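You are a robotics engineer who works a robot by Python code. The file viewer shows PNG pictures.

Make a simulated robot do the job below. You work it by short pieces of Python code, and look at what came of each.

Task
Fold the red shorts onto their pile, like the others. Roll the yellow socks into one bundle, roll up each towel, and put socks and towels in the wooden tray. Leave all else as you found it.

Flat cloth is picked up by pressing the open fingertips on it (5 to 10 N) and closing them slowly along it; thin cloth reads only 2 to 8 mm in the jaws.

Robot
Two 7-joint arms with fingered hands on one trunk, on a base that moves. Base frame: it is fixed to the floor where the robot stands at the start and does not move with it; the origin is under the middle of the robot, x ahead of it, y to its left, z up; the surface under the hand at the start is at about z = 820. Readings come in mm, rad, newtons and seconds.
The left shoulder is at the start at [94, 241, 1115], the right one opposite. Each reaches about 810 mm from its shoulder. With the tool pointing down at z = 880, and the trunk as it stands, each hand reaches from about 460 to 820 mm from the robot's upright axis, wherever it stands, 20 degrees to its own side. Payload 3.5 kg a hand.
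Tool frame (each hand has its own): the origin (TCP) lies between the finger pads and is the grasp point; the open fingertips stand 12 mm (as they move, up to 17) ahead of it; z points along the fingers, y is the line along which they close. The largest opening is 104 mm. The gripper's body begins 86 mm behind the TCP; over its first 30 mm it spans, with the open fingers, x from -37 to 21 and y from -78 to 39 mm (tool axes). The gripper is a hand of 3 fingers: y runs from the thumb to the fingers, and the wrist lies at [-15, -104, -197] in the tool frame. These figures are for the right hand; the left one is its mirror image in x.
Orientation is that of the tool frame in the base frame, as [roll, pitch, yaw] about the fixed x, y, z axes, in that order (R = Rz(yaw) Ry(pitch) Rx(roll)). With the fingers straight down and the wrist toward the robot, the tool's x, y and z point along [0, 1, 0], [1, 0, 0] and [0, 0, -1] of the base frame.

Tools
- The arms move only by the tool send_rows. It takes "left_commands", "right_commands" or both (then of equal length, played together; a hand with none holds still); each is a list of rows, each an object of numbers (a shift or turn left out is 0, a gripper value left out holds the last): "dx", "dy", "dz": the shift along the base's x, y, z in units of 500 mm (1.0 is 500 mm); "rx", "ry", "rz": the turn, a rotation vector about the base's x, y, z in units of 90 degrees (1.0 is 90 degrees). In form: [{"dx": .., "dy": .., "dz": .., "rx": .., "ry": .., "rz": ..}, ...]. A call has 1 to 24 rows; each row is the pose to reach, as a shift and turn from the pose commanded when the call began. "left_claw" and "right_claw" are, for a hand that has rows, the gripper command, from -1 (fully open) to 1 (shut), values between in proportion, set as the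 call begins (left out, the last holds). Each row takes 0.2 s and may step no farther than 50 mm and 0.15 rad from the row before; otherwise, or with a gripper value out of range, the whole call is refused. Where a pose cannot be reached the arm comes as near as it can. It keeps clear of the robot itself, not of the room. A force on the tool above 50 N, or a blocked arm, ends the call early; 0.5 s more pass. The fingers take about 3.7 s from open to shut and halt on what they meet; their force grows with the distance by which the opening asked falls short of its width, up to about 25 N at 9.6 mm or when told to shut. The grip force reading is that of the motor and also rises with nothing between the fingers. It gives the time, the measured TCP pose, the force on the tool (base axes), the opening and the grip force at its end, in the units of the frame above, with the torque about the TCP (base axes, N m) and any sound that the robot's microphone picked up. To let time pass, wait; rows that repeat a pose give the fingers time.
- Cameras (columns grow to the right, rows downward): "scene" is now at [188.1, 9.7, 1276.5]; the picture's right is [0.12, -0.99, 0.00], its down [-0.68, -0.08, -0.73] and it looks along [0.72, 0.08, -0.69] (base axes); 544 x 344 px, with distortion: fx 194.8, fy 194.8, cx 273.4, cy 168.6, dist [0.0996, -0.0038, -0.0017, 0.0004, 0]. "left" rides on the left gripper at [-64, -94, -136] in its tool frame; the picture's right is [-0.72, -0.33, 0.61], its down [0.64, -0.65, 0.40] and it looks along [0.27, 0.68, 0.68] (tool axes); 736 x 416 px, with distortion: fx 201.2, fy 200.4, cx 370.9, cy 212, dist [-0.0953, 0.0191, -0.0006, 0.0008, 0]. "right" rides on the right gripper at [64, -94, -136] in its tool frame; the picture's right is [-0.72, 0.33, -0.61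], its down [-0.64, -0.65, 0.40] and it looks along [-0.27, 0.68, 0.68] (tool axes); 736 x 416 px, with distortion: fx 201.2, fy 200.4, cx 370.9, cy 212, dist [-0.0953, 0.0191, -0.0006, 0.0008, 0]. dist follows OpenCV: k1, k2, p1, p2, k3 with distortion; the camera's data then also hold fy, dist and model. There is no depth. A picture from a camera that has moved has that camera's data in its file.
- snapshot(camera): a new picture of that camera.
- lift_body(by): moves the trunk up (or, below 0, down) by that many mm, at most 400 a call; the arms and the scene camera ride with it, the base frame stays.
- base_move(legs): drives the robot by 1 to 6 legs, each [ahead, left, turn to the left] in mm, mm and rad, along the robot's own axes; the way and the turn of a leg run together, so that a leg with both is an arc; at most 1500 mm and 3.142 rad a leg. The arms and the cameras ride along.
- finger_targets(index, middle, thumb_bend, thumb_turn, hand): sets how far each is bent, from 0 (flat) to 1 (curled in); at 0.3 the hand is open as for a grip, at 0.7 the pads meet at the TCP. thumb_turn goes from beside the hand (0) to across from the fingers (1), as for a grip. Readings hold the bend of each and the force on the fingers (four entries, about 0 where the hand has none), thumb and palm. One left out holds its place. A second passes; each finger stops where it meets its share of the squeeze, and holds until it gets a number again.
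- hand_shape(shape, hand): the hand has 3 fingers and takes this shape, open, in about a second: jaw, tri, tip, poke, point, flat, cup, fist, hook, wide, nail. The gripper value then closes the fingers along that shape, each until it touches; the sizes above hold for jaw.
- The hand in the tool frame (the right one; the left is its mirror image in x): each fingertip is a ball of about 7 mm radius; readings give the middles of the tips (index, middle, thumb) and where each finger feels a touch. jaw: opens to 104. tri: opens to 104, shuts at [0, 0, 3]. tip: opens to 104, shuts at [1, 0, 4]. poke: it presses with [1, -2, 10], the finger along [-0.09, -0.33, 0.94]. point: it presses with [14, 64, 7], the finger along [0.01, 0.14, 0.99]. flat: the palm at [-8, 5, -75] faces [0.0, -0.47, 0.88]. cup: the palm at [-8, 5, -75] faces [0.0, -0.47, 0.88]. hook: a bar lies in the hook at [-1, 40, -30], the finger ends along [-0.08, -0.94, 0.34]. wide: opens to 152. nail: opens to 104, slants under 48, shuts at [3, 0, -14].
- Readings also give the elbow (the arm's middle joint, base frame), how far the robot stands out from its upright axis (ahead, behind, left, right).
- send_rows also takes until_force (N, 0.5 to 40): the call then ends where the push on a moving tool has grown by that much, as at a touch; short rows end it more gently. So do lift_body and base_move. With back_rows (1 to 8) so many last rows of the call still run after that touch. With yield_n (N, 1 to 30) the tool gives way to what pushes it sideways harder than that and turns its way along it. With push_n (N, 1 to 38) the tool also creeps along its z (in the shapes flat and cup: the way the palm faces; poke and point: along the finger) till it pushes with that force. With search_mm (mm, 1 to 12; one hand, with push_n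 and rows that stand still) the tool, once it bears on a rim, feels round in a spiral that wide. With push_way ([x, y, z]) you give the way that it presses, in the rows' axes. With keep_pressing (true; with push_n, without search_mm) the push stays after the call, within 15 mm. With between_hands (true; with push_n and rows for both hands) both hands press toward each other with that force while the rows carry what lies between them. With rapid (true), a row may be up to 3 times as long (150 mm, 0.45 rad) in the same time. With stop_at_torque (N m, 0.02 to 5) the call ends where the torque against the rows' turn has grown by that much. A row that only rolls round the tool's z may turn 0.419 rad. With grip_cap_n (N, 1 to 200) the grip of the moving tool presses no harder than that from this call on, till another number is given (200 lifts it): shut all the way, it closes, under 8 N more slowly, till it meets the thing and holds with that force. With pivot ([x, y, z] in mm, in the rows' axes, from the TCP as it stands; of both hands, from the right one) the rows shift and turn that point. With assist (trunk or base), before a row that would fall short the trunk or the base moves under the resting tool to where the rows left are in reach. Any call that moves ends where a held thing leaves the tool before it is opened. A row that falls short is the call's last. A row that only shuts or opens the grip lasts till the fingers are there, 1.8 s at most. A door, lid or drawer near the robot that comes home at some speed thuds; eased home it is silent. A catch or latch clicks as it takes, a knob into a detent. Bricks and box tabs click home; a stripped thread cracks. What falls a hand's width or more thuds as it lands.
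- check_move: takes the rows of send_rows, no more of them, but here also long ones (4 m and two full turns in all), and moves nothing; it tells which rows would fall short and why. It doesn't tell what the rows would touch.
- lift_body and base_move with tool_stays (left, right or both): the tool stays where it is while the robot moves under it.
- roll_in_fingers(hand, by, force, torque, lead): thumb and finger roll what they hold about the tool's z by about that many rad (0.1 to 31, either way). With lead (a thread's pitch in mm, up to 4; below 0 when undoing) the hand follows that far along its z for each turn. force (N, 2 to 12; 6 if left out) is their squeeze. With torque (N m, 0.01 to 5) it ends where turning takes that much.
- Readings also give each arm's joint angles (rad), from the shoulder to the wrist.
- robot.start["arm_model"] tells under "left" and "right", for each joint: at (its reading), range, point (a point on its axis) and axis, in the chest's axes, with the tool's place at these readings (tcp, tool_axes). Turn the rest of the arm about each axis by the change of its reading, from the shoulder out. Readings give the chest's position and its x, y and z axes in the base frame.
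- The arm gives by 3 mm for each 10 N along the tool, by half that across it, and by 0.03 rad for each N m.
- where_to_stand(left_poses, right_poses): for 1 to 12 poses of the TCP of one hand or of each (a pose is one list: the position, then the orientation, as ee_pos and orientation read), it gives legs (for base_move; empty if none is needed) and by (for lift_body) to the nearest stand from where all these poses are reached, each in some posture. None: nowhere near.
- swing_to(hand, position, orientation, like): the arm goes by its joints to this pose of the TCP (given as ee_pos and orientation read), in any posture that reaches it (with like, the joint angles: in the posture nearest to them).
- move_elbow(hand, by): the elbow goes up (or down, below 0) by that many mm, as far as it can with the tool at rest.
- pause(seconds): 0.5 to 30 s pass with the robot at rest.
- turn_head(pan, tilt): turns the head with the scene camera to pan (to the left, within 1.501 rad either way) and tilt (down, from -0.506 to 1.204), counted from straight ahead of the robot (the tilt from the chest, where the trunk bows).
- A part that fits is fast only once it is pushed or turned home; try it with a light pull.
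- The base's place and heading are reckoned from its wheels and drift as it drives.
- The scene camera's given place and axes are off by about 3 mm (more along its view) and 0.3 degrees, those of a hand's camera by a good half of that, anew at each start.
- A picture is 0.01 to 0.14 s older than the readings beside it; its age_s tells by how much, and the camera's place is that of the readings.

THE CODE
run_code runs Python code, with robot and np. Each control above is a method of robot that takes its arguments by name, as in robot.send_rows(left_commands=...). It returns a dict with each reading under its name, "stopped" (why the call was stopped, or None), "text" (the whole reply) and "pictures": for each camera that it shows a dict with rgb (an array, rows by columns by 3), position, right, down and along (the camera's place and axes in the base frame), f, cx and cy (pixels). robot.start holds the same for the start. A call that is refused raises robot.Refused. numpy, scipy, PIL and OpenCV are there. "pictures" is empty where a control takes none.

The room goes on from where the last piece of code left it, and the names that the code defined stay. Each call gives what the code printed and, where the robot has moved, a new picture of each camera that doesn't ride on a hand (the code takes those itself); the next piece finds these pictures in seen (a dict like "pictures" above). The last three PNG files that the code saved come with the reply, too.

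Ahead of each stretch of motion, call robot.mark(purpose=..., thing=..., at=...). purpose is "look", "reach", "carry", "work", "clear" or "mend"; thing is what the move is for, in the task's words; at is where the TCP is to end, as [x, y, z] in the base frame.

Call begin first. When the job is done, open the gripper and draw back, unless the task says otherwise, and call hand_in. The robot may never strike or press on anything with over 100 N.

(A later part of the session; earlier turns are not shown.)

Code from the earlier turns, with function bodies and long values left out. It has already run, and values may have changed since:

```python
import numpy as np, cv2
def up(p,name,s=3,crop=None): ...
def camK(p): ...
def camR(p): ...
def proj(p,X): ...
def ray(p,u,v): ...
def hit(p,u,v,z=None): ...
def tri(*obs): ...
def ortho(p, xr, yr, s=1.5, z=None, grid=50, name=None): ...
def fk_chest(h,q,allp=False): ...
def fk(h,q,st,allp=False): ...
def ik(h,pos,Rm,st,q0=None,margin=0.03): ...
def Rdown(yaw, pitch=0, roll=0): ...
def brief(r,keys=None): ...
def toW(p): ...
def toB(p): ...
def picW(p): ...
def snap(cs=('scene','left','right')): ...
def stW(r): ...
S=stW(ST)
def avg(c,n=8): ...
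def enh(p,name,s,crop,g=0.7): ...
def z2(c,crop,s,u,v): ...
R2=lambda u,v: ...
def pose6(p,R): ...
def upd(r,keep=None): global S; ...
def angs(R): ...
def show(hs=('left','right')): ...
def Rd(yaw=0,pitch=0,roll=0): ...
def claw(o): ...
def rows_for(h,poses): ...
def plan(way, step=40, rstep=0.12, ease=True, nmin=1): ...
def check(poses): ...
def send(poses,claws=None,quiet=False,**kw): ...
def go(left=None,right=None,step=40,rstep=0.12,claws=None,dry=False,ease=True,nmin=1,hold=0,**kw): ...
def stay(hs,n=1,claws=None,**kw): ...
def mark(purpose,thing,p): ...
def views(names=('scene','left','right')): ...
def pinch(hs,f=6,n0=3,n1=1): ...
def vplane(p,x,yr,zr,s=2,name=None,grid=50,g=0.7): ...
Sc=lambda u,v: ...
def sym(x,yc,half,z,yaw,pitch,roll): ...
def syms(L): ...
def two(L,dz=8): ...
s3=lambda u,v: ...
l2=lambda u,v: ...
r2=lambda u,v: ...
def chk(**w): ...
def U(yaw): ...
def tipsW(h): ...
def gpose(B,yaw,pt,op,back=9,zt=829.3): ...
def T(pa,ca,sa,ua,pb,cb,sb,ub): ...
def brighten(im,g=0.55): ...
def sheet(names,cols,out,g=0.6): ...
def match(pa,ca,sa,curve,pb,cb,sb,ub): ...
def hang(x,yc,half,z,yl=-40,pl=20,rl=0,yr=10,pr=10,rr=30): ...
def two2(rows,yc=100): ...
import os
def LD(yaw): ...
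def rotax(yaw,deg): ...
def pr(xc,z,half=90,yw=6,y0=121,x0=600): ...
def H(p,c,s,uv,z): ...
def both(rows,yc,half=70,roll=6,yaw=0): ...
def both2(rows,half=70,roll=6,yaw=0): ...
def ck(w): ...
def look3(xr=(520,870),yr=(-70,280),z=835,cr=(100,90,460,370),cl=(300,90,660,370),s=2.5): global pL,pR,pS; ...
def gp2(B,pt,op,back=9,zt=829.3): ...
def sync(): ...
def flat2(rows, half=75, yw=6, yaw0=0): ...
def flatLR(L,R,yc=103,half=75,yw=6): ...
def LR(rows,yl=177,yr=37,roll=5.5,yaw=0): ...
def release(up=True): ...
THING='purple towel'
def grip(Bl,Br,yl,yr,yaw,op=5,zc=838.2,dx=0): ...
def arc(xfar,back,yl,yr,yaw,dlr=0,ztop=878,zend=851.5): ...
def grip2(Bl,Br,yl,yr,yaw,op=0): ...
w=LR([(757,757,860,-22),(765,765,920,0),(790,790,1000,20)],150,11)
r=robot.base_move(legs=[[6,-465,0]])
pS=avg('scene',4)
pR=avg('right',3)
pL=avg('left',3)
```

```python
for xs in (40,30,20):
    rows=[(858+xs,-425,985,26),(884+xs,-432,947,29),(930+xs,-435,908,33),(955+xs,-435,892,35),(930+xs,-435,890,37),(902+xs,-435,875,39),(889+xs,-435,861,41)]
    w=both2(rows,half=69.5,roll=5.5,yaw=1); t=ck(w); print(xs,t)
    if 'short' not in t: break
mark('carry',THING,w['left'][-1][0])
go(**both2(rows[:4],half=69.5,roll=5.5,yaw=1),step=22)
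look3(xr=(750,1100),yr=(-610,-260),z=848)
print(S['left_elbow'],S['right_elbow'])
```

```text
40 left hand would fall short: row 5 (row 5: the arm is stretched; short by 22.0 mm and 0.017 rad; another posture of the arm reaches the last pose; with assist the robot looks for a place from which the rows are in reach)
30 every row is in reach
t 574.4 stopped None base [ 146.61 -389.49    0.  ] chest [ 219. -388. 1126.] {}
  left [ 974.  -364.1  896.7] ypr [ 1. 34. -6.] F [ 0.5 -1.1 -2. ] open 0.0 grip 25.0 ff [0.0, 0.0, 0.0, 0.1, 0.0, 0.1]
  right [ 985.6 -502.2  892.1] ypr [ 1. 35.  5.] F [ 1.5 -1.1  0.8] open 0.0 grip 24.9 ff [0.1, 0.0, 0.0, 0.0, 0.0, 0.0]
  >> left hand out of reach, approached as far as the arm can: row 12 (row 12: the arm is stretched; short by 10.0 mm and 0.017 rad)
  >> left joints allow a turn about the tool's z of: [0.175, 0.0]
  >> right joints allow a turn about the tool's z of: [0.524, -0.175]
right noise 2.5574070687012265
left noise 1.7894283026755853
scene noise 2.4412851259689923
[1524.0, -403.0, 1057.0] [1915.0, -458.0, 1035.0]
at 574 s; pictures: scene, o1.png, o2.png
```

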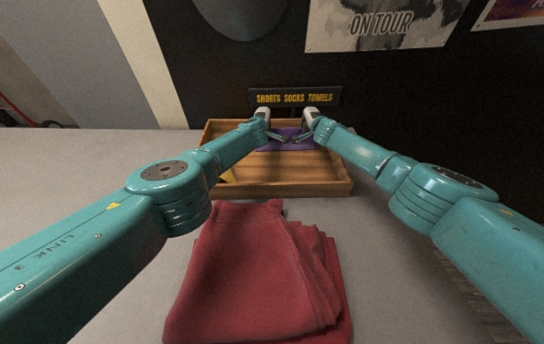

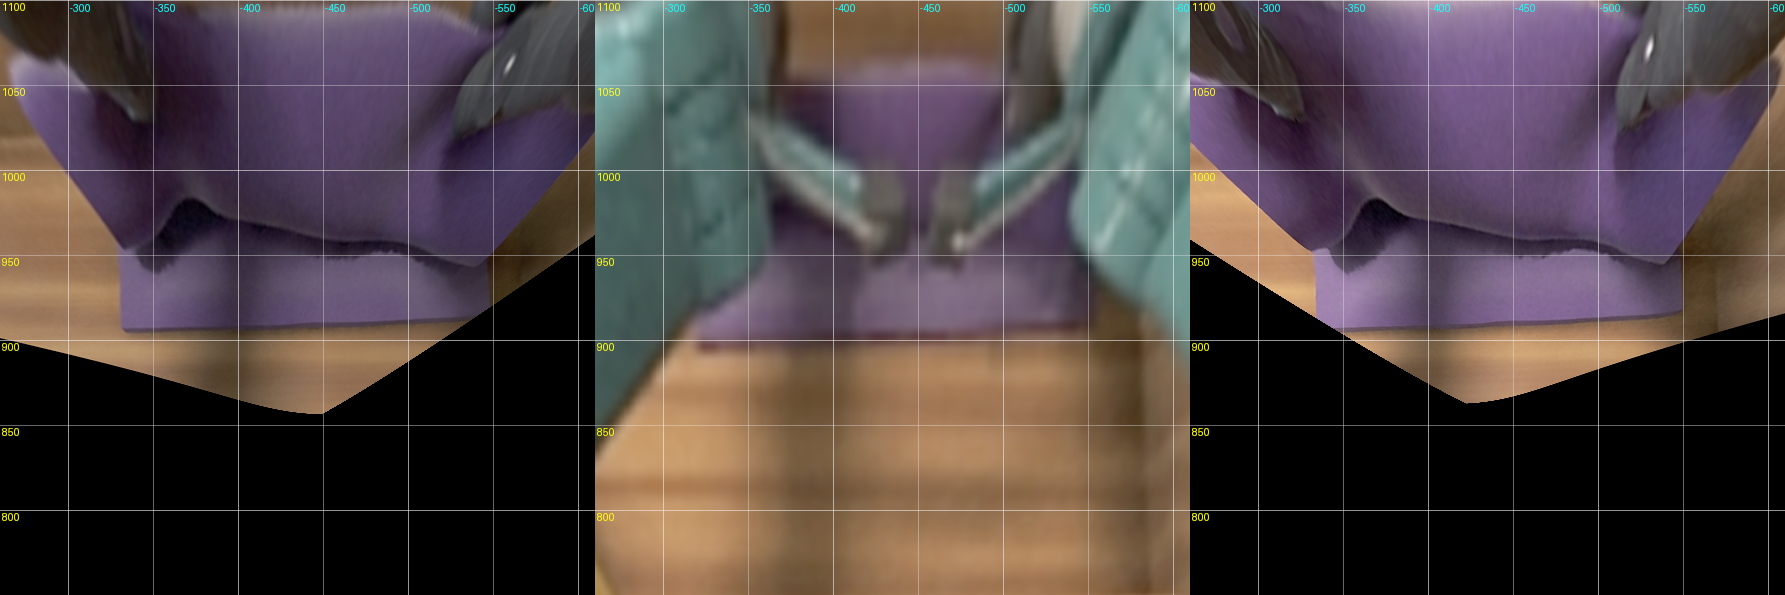

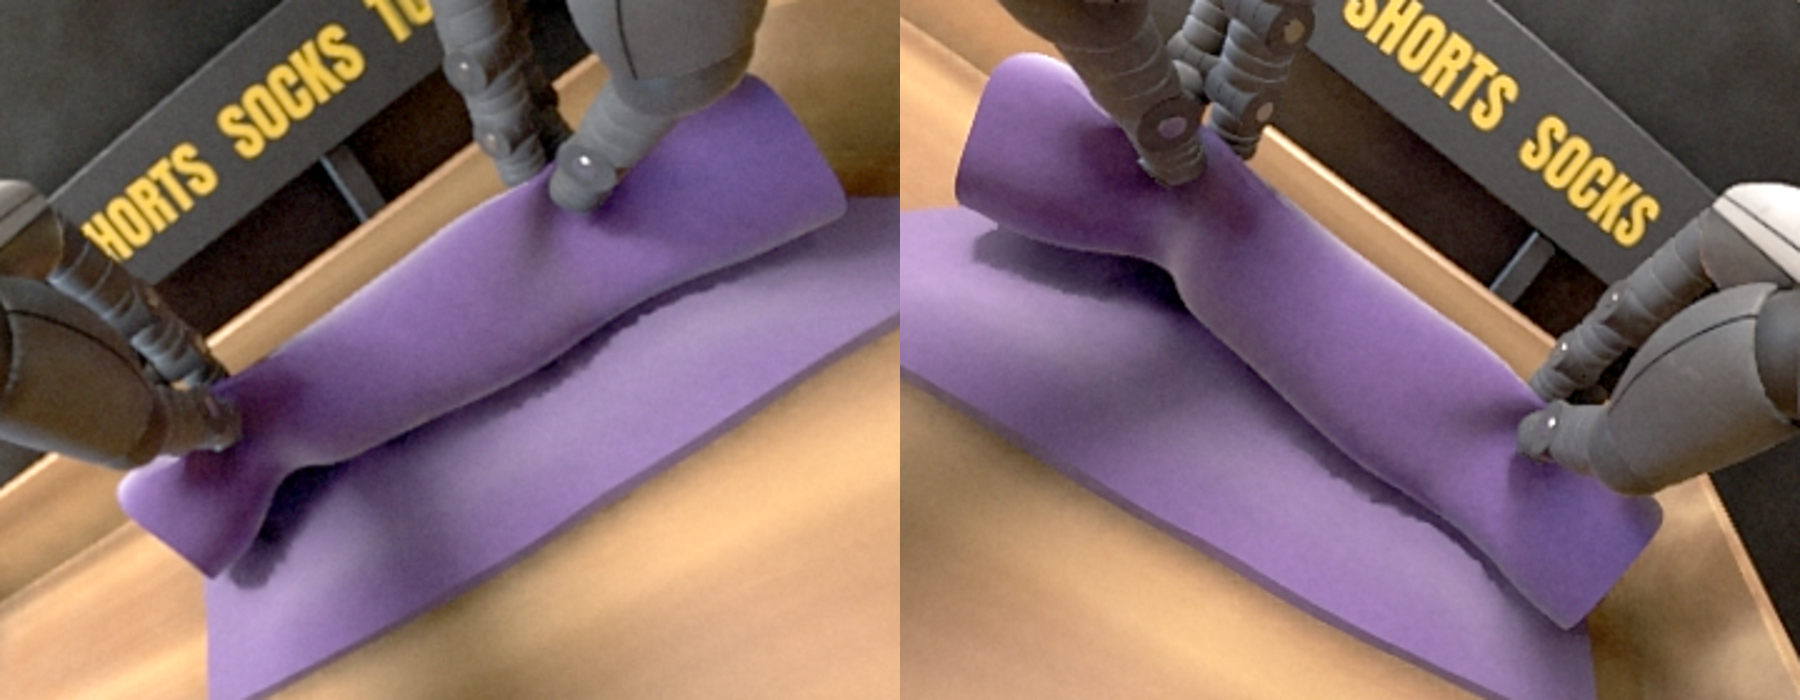

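```python
sync()
go(**both2([(968,-434,885,36),(948,-434,883,39)],half=69.3,roll=5.5,yaw=1.5),step=12,ease=False)
sync()
go(**both2([(925,-434,872,41),(914,-434,861,42)],half=69.3,roll=5.5,yaw=1.5),step=12)
look3(xr=(750,1100),yr=(-610,-260),z=848)
```

```text
t 575.6 stopped None base [ 146.61 -389.49    0.  ] chest [ 220. -388. 1125.] {}
  left [ 946.4 -364.4  883.4] ypr [ 1. 39. -5.] F [-0.3 -2.3 -2.3] open 0.0 grip 24.9 ff [0.0, 0.0, 0.1, 0.0, 0.0, 0.0]
  right [ 949.8 -504.5  882.9] ypr [ 1. 39.  5.] F [ 1.9 -0.7  1. ] open 0.0 grip 24.4 ff [0.0, 0.1, 0.1, 0.1, 0.0, 0.0]
  >> left joints allow a turn about the tool's z of: [1.047, -0.524]
  >> right joints allow a turn about the tool's z of: [1.047, -1.047]
t 576.9 stopped None base [ 146.61 -389.49    0.  ] chest [ 220. -388. 1125.] {}
  left [ 912.6 -364.6  861.3] ypr [ 1. 42. -5.] F [ 0.5 -1.1 -0.9] open 0.0 grip 25.0 ff [0.0, 0.0, 0.0, 0.0, 0.1, 0.0]
  right [ 916.1 -502.8  861.6] ypr [ 1. 42.  6.] F [ 2.5 -0.6  2. ] open 0.0 grip 24.7 ff [0.1, 0.0, 0.1, 0.0, 0.0, 0.1]
  >> left joints allow a turn about the tool's z of: [1.571, -0.873]
  >> right joints allow a turn about the tool's z of: [1.571, -1.571]
right noise 2.4281273951365665
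left noise 2.068957070443144
scene noise 2.4530092196762427
at 577 s; pictures: scene, o1.png, o2.png
```

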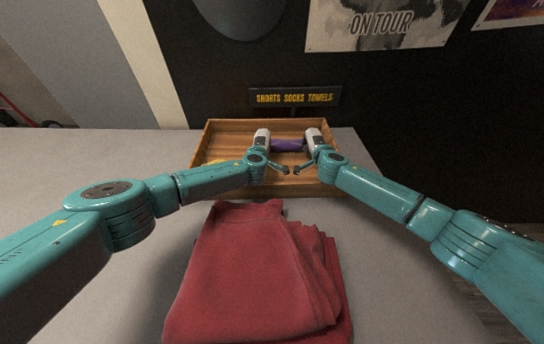

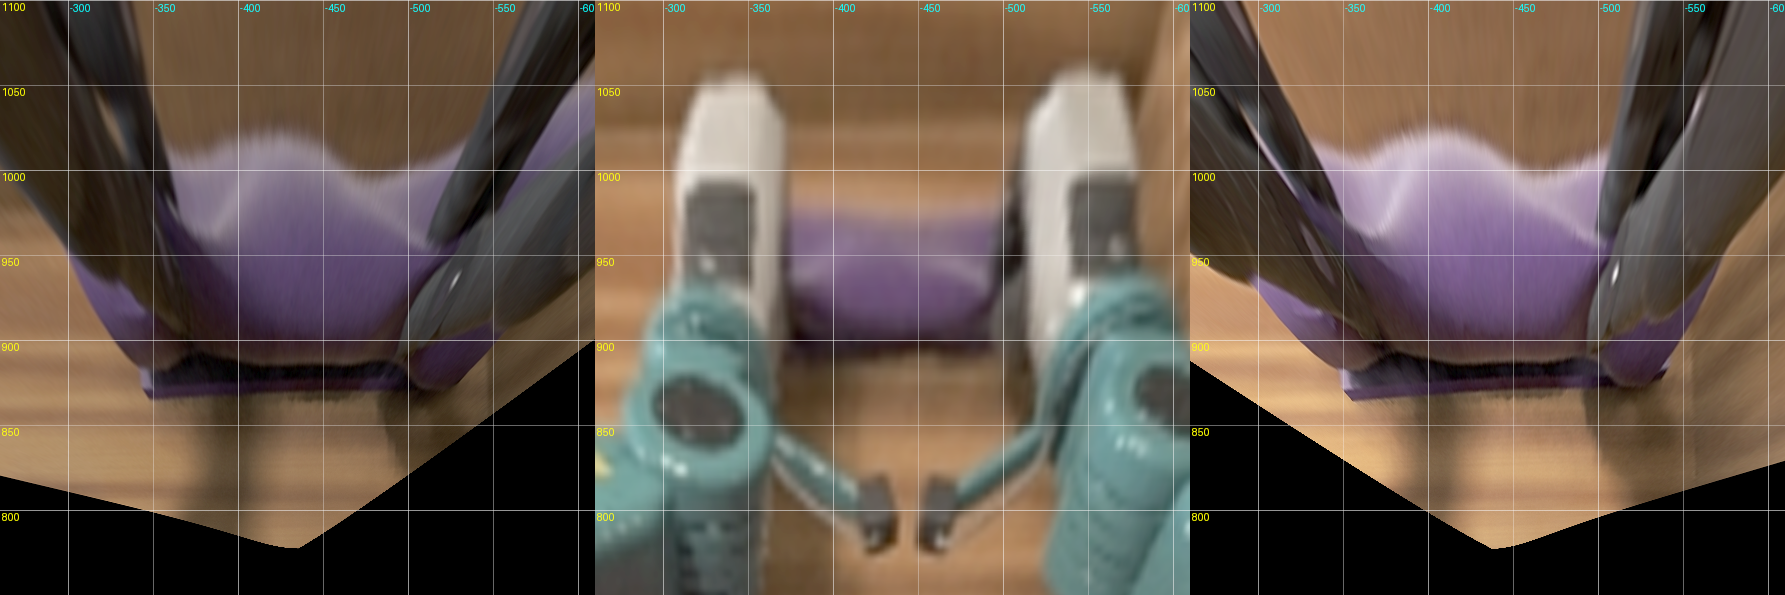

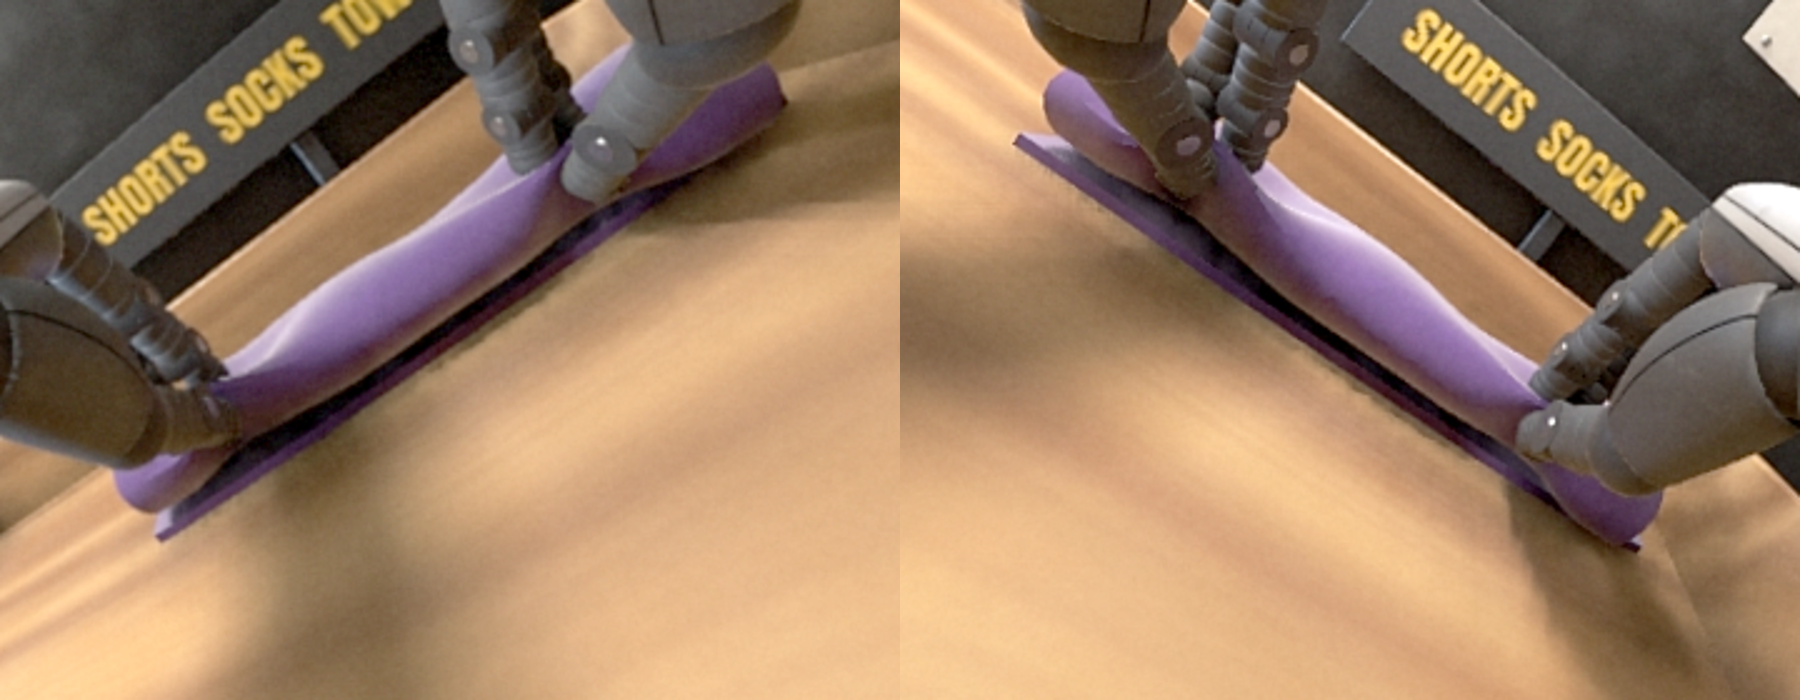

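```python
sync()
mark('clear',THING,[780,-330,1030])
go(**both2([(913,-434,867,42)],half=69.3,roll=5.5,yaw=1.5),claws={'left':26,'right':26},nmin=2,hold=2,quiet=True)
go(**both2([(899,-434,870,42),(884,-434,884,38),(872,-432,925,30)],half=69.3,roll=5.5,yaw=1.5),step=16,quiet=True)
look3(xr=(750,1100),yr=(-610,-260),z=850)
```

```text
right noise 3.6158277156493868
left noise 3.6077702585005573
scene noise 2.443796668376653
at 580 s; pictures: scene, o1.png, o2.png
```

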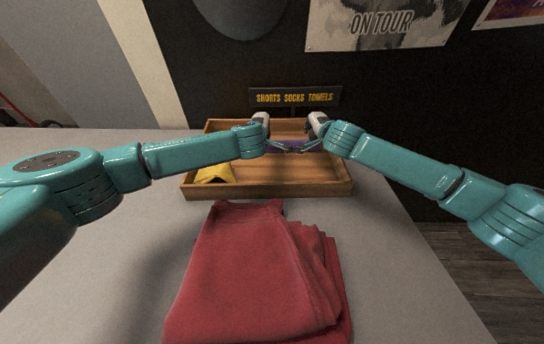

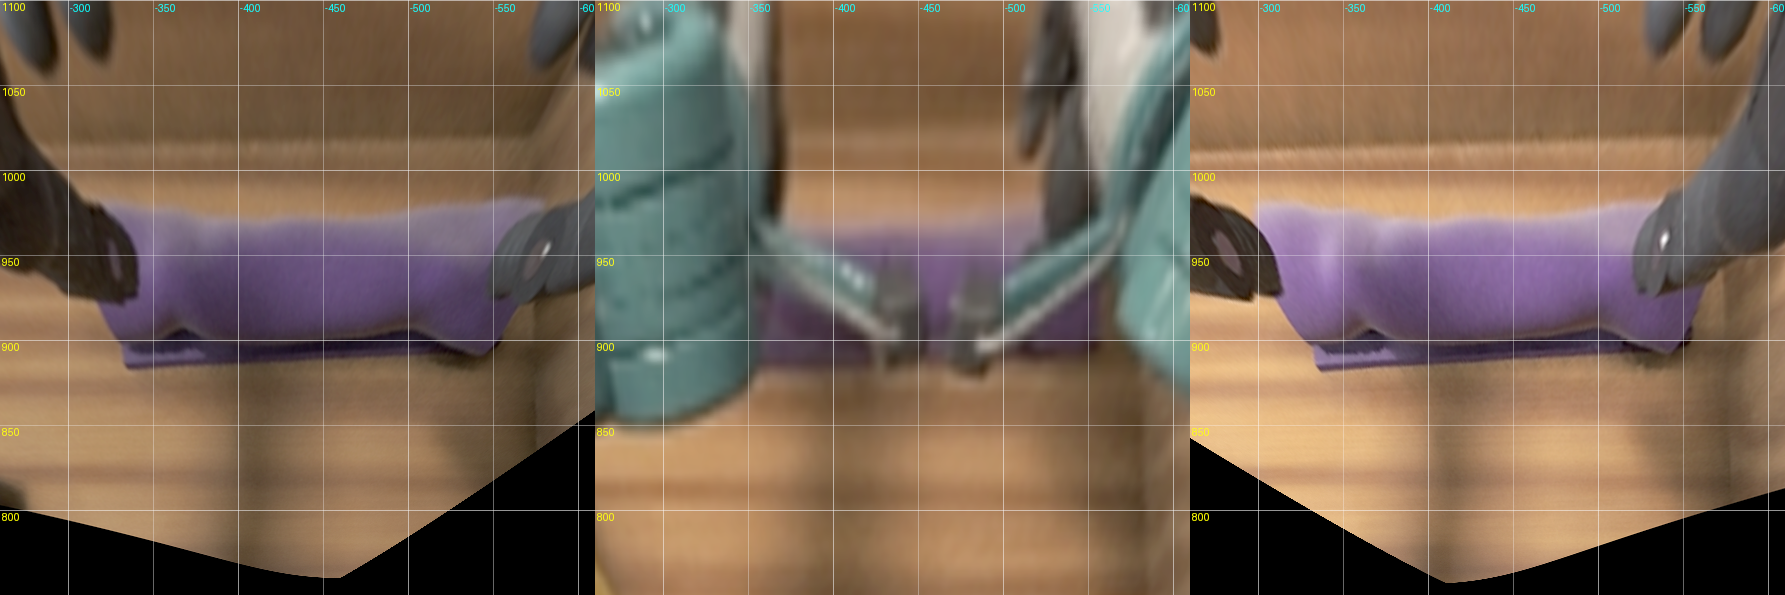

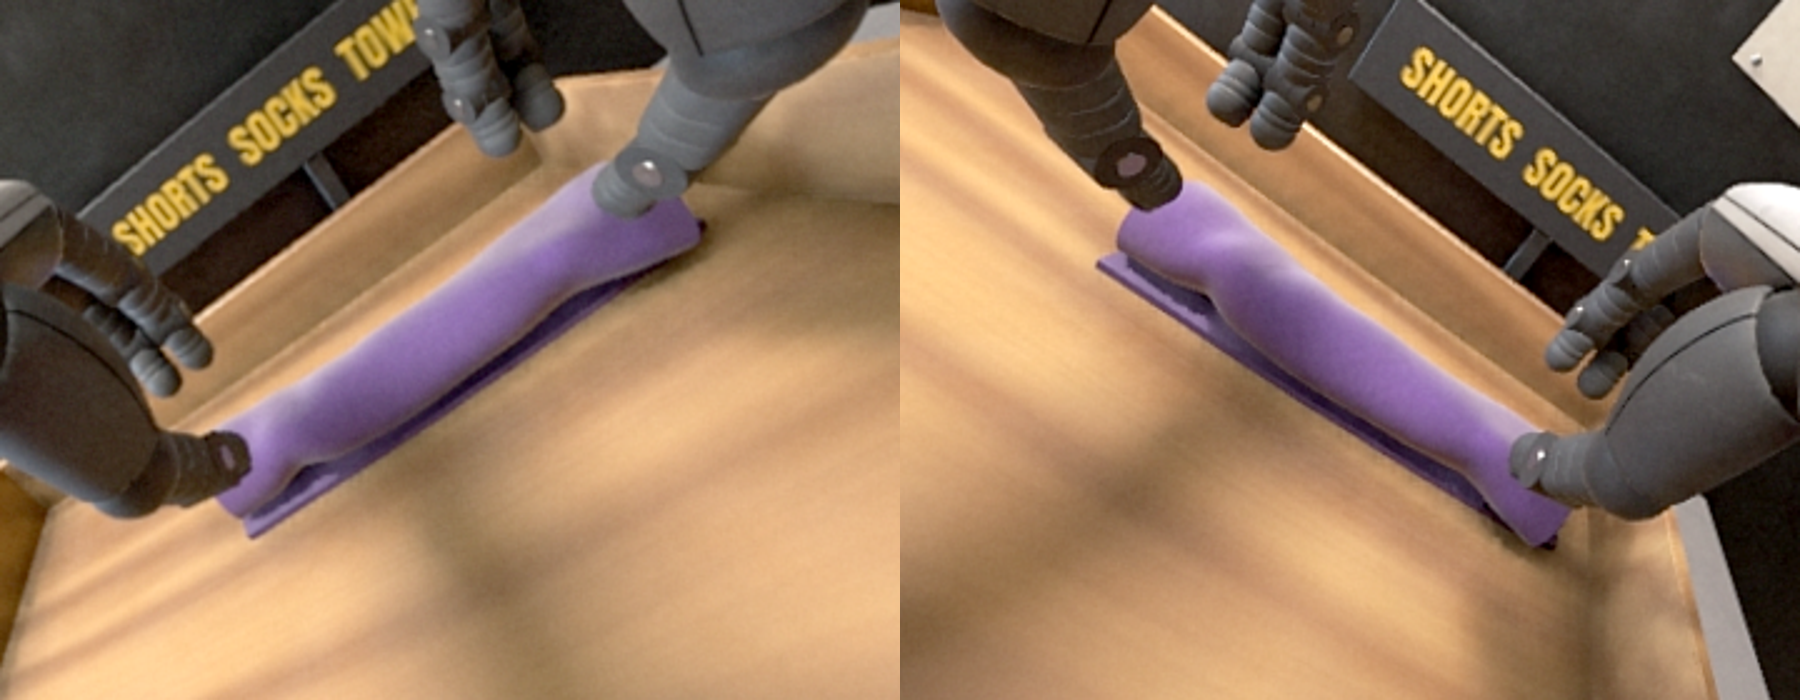

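```python
sync()
b=S['base']
wl=[(np.array([800,-300,990.]),Rd(-8,20,-8)),(np.array([690,-190,1030.]),Rd(-25,12,-5))]
wr=[(np.array([790,-540,995.]),Rd(8,20,8)),(np.array([660,-590,1040.]),Rd(15,12,5))]
print(ck(dict(left=wl,right=wr)))
mark('clear',THING,wl[-1][0])
go(left=wl,right=wr,step=38,claws={'left':42,'right':48})
pR=avg('right',4); pL=avg('left',4); pS=avg('scene',6)
up(pL,'a.png',2); up(pR,'b.png',2); enh(pS,'s.png',5,(170,100,370,215),0.7)
```

```text
every row is in reach
t 582.1 stopped None base [ 146.61 -389.49    0.  ] chest [ 220. -388. 1125.] {}
  left [ 690.2 -189.6 1030.3] ypr [-25.  12.  -5.] F [ 0.4 -0.7 -0.6] open 42.2 grip 0.0 ff [0.0, 0.0, 0.0, 0.1, 0.0, 0.1]
  right [ 660.8 -589.5 1040.6] ypr [15. 12.  5.] F [0.6 0.1 0.2] open 46.2 grip 0.1 ff [0.0, 0.0, 0.0, 0.0, 0.0, 0.0]
  >> left joints allow a turn about the tool's z of: [3.142, -2.967]
  >> right joints allow a turn about the tool's z of: [2.618, -3.665]
right noise 3.191788383152174
left noise 1.9541930131688963
scene noise 2.4349563953488373
at 582 s; pictures: scene, a.png, b.png, s.png
```

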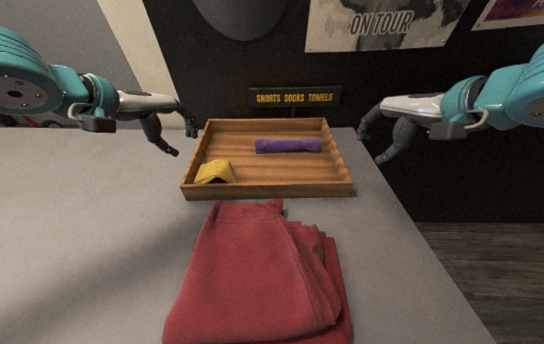

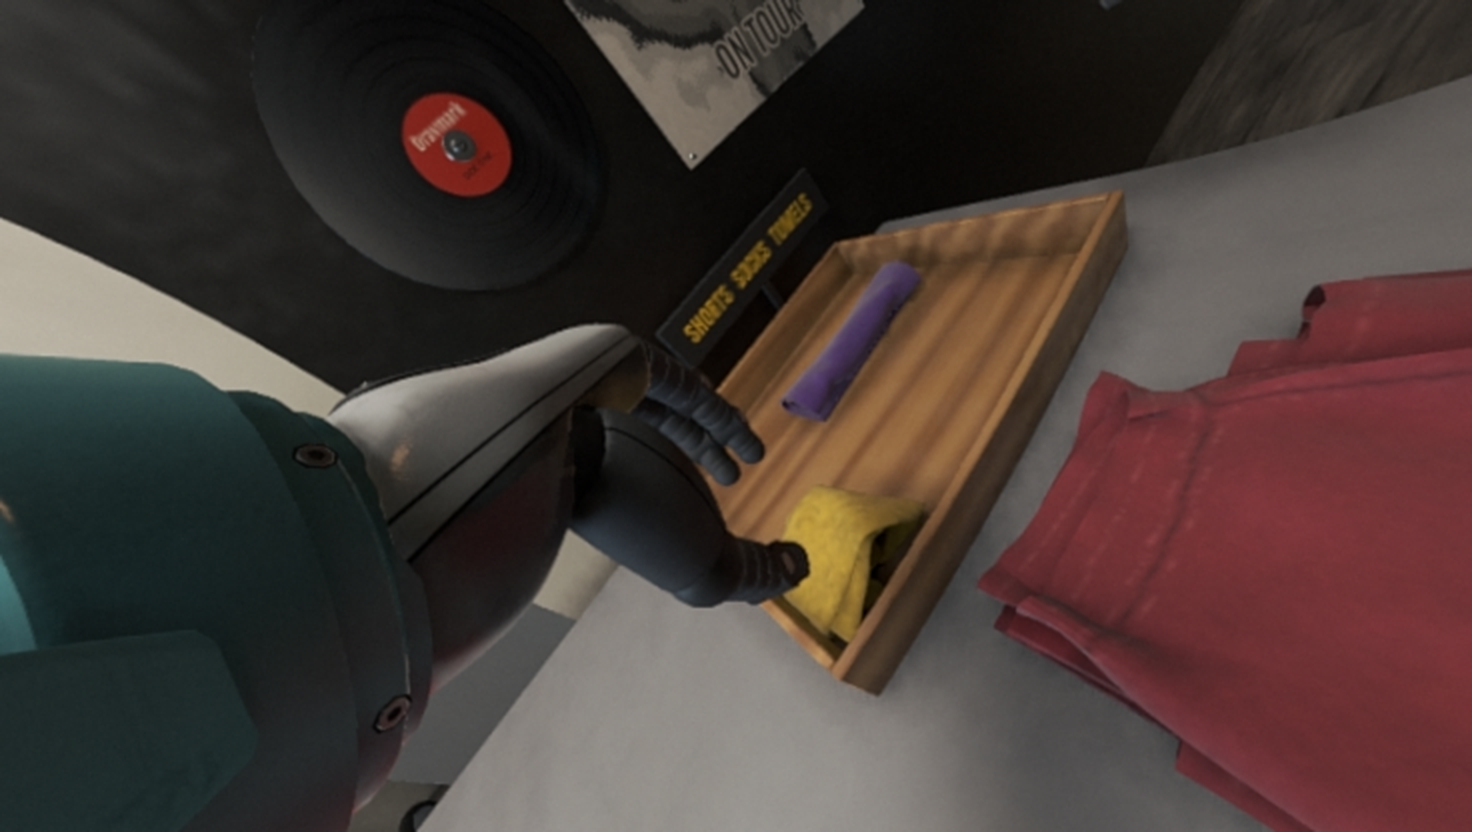

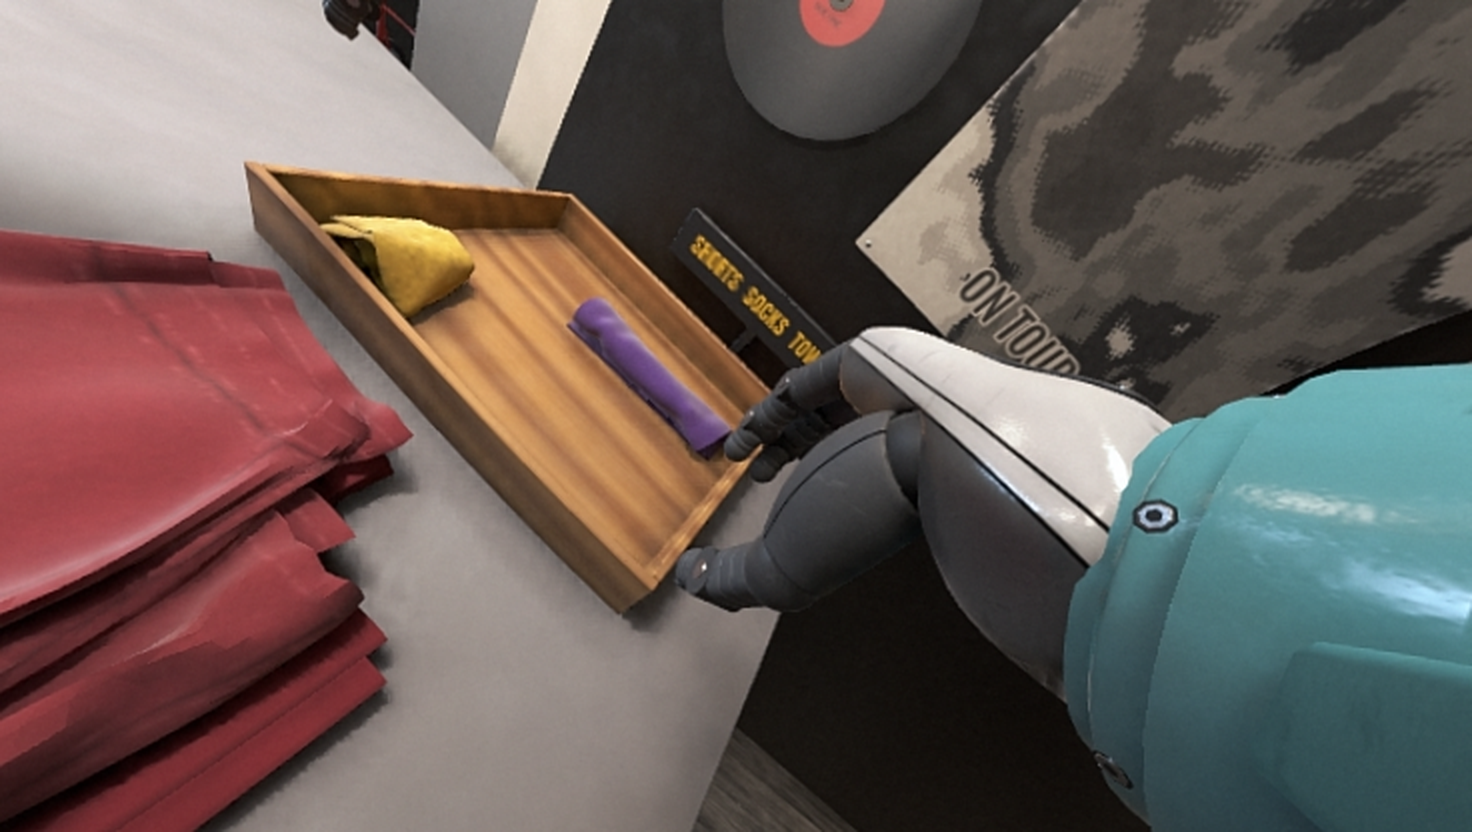

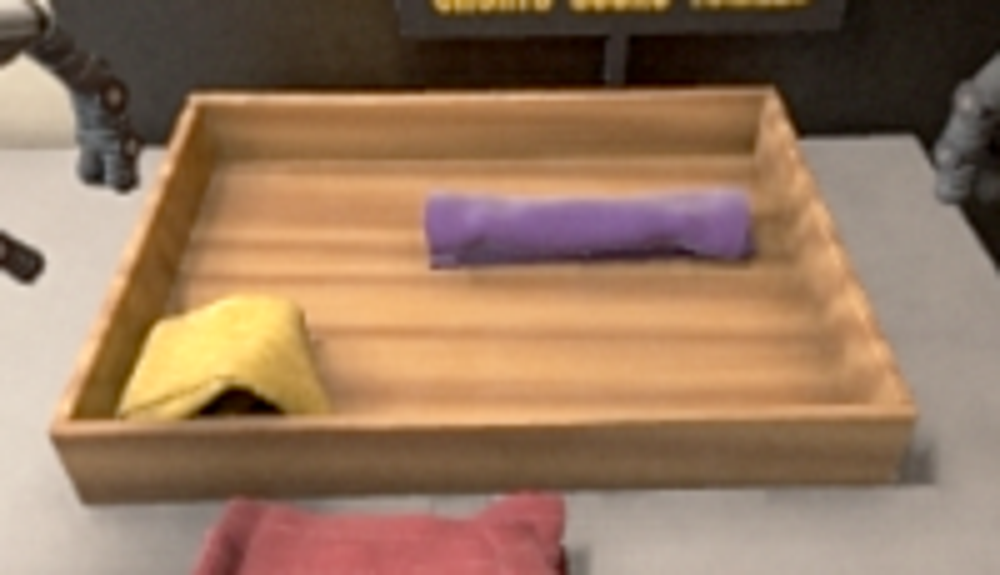

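```python
THING='green towel'
mark('reach',THING,[668,648,850])
r=robot.base_move(legs=[[-14,800,0]]); upd(r); show()
pR=avg('right',4); pL=avg('left',6); pS=avg('scene',8)
ortho(pS,(580,1080),(580,940),2.2,z=828,grid=50,name='o.png')
up(pL,'a.png',2); enh(pS,'s.png',6,(80,100,260,230),0.7)
```

```text
t 586.2 stopped None base [1.3236e+02 3.8978e+02 2.0000e-02] chest [ 201.  395. 1125.] {}
  left [ 668.1  602.2 1030.2] ypr [-24.  12.  -5.] F [ 0.4 -0.1 -0.9] open 42.2 grip 0.1 ff [0.1, 0.1, 0.1, 0.0, 0.0, 0.0]
  right [ 645.8  201.7 1040.9] ypr [16. 12.  5.] F [0.1 0.  0.2] open 46.2 grip 0.1 ff [0.0, 0.0, 0.1, 0.1, 0.0, 0.0]
right noise 2.3878499076783726
left noise 9.025875095805462
scene noise 2.4458486519607843
at 586 s; pictures: scene, o.png, a.png, s.png
```

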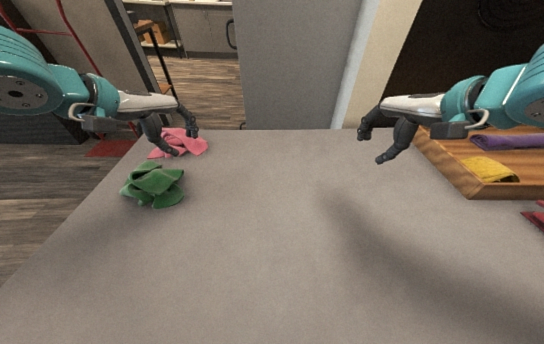

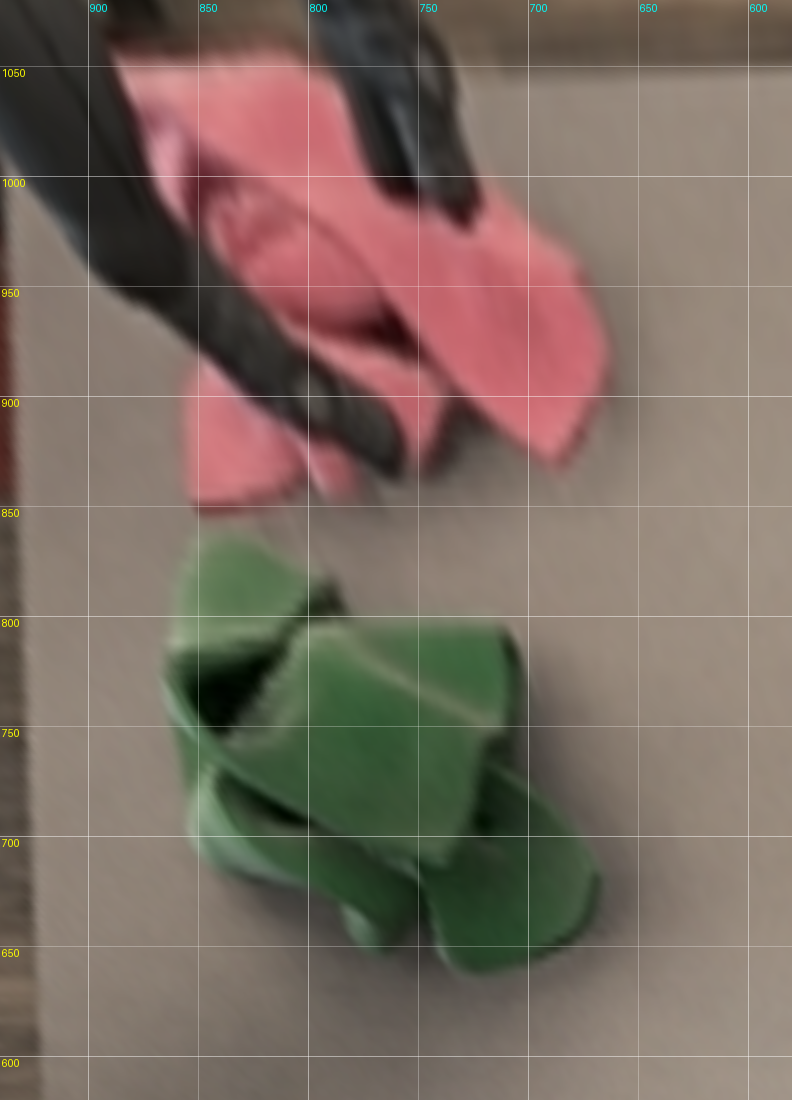

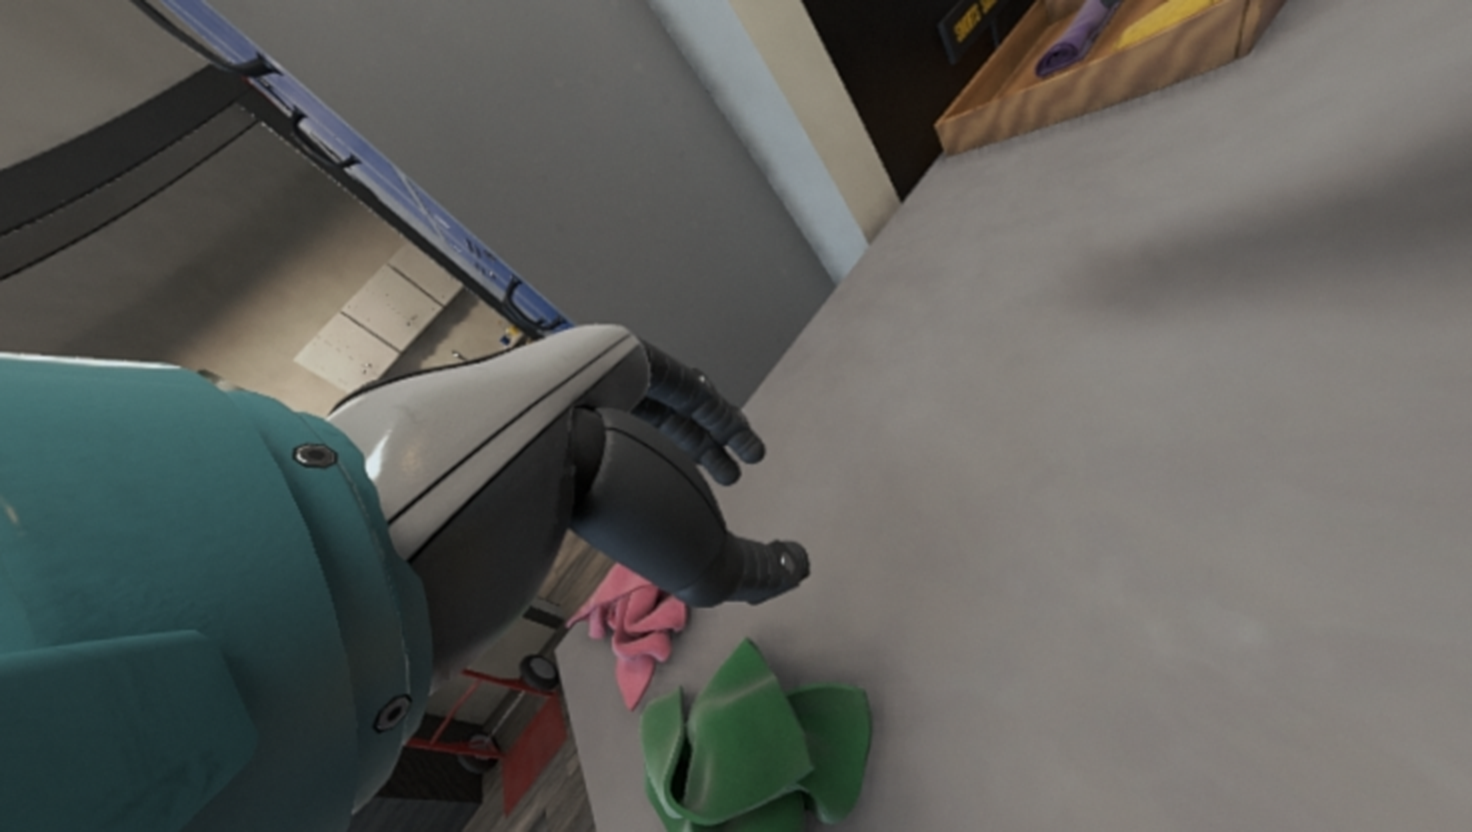

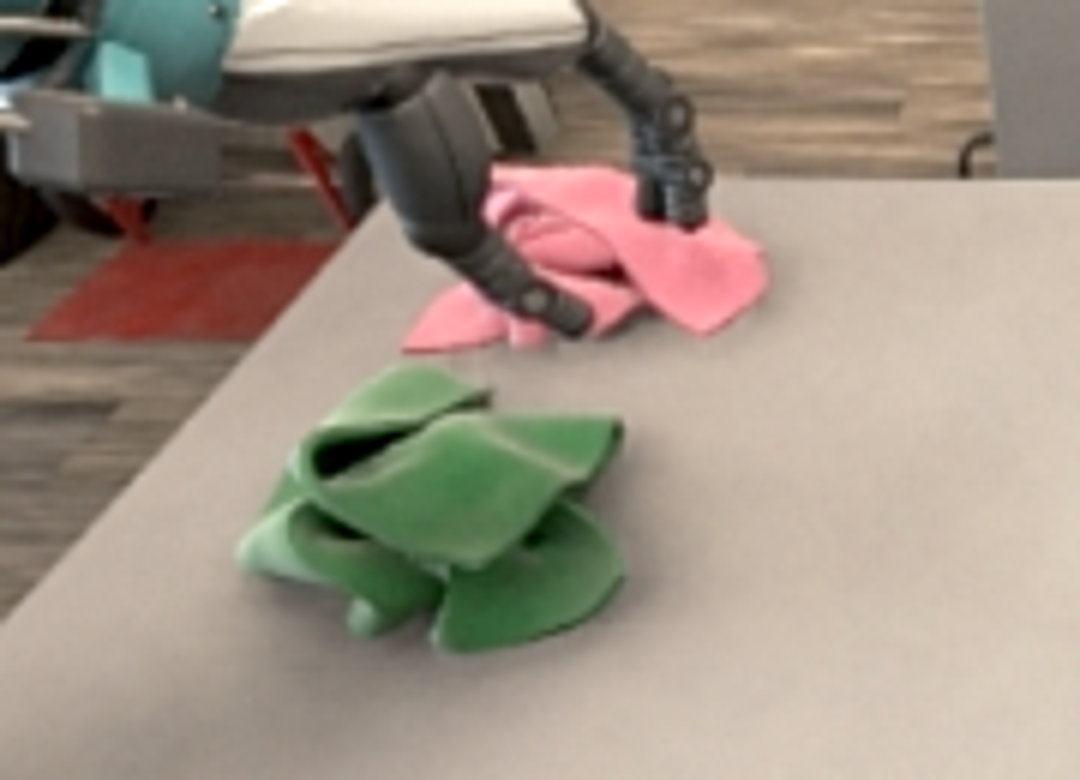

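```python
pL=avg('left',10)
enh(pL,'a.png',8,(305,305,455,416),0.6)
enh(pS,'s.png',13,(112,152,192,215),0.6)
pR=avg('right',6); up(pR,'b.png',2)
```

```text
left noise 6.4576213245540695
right noise 3.5663637907608696
at 586 s; pictures: a.png, s.png, b.png
```

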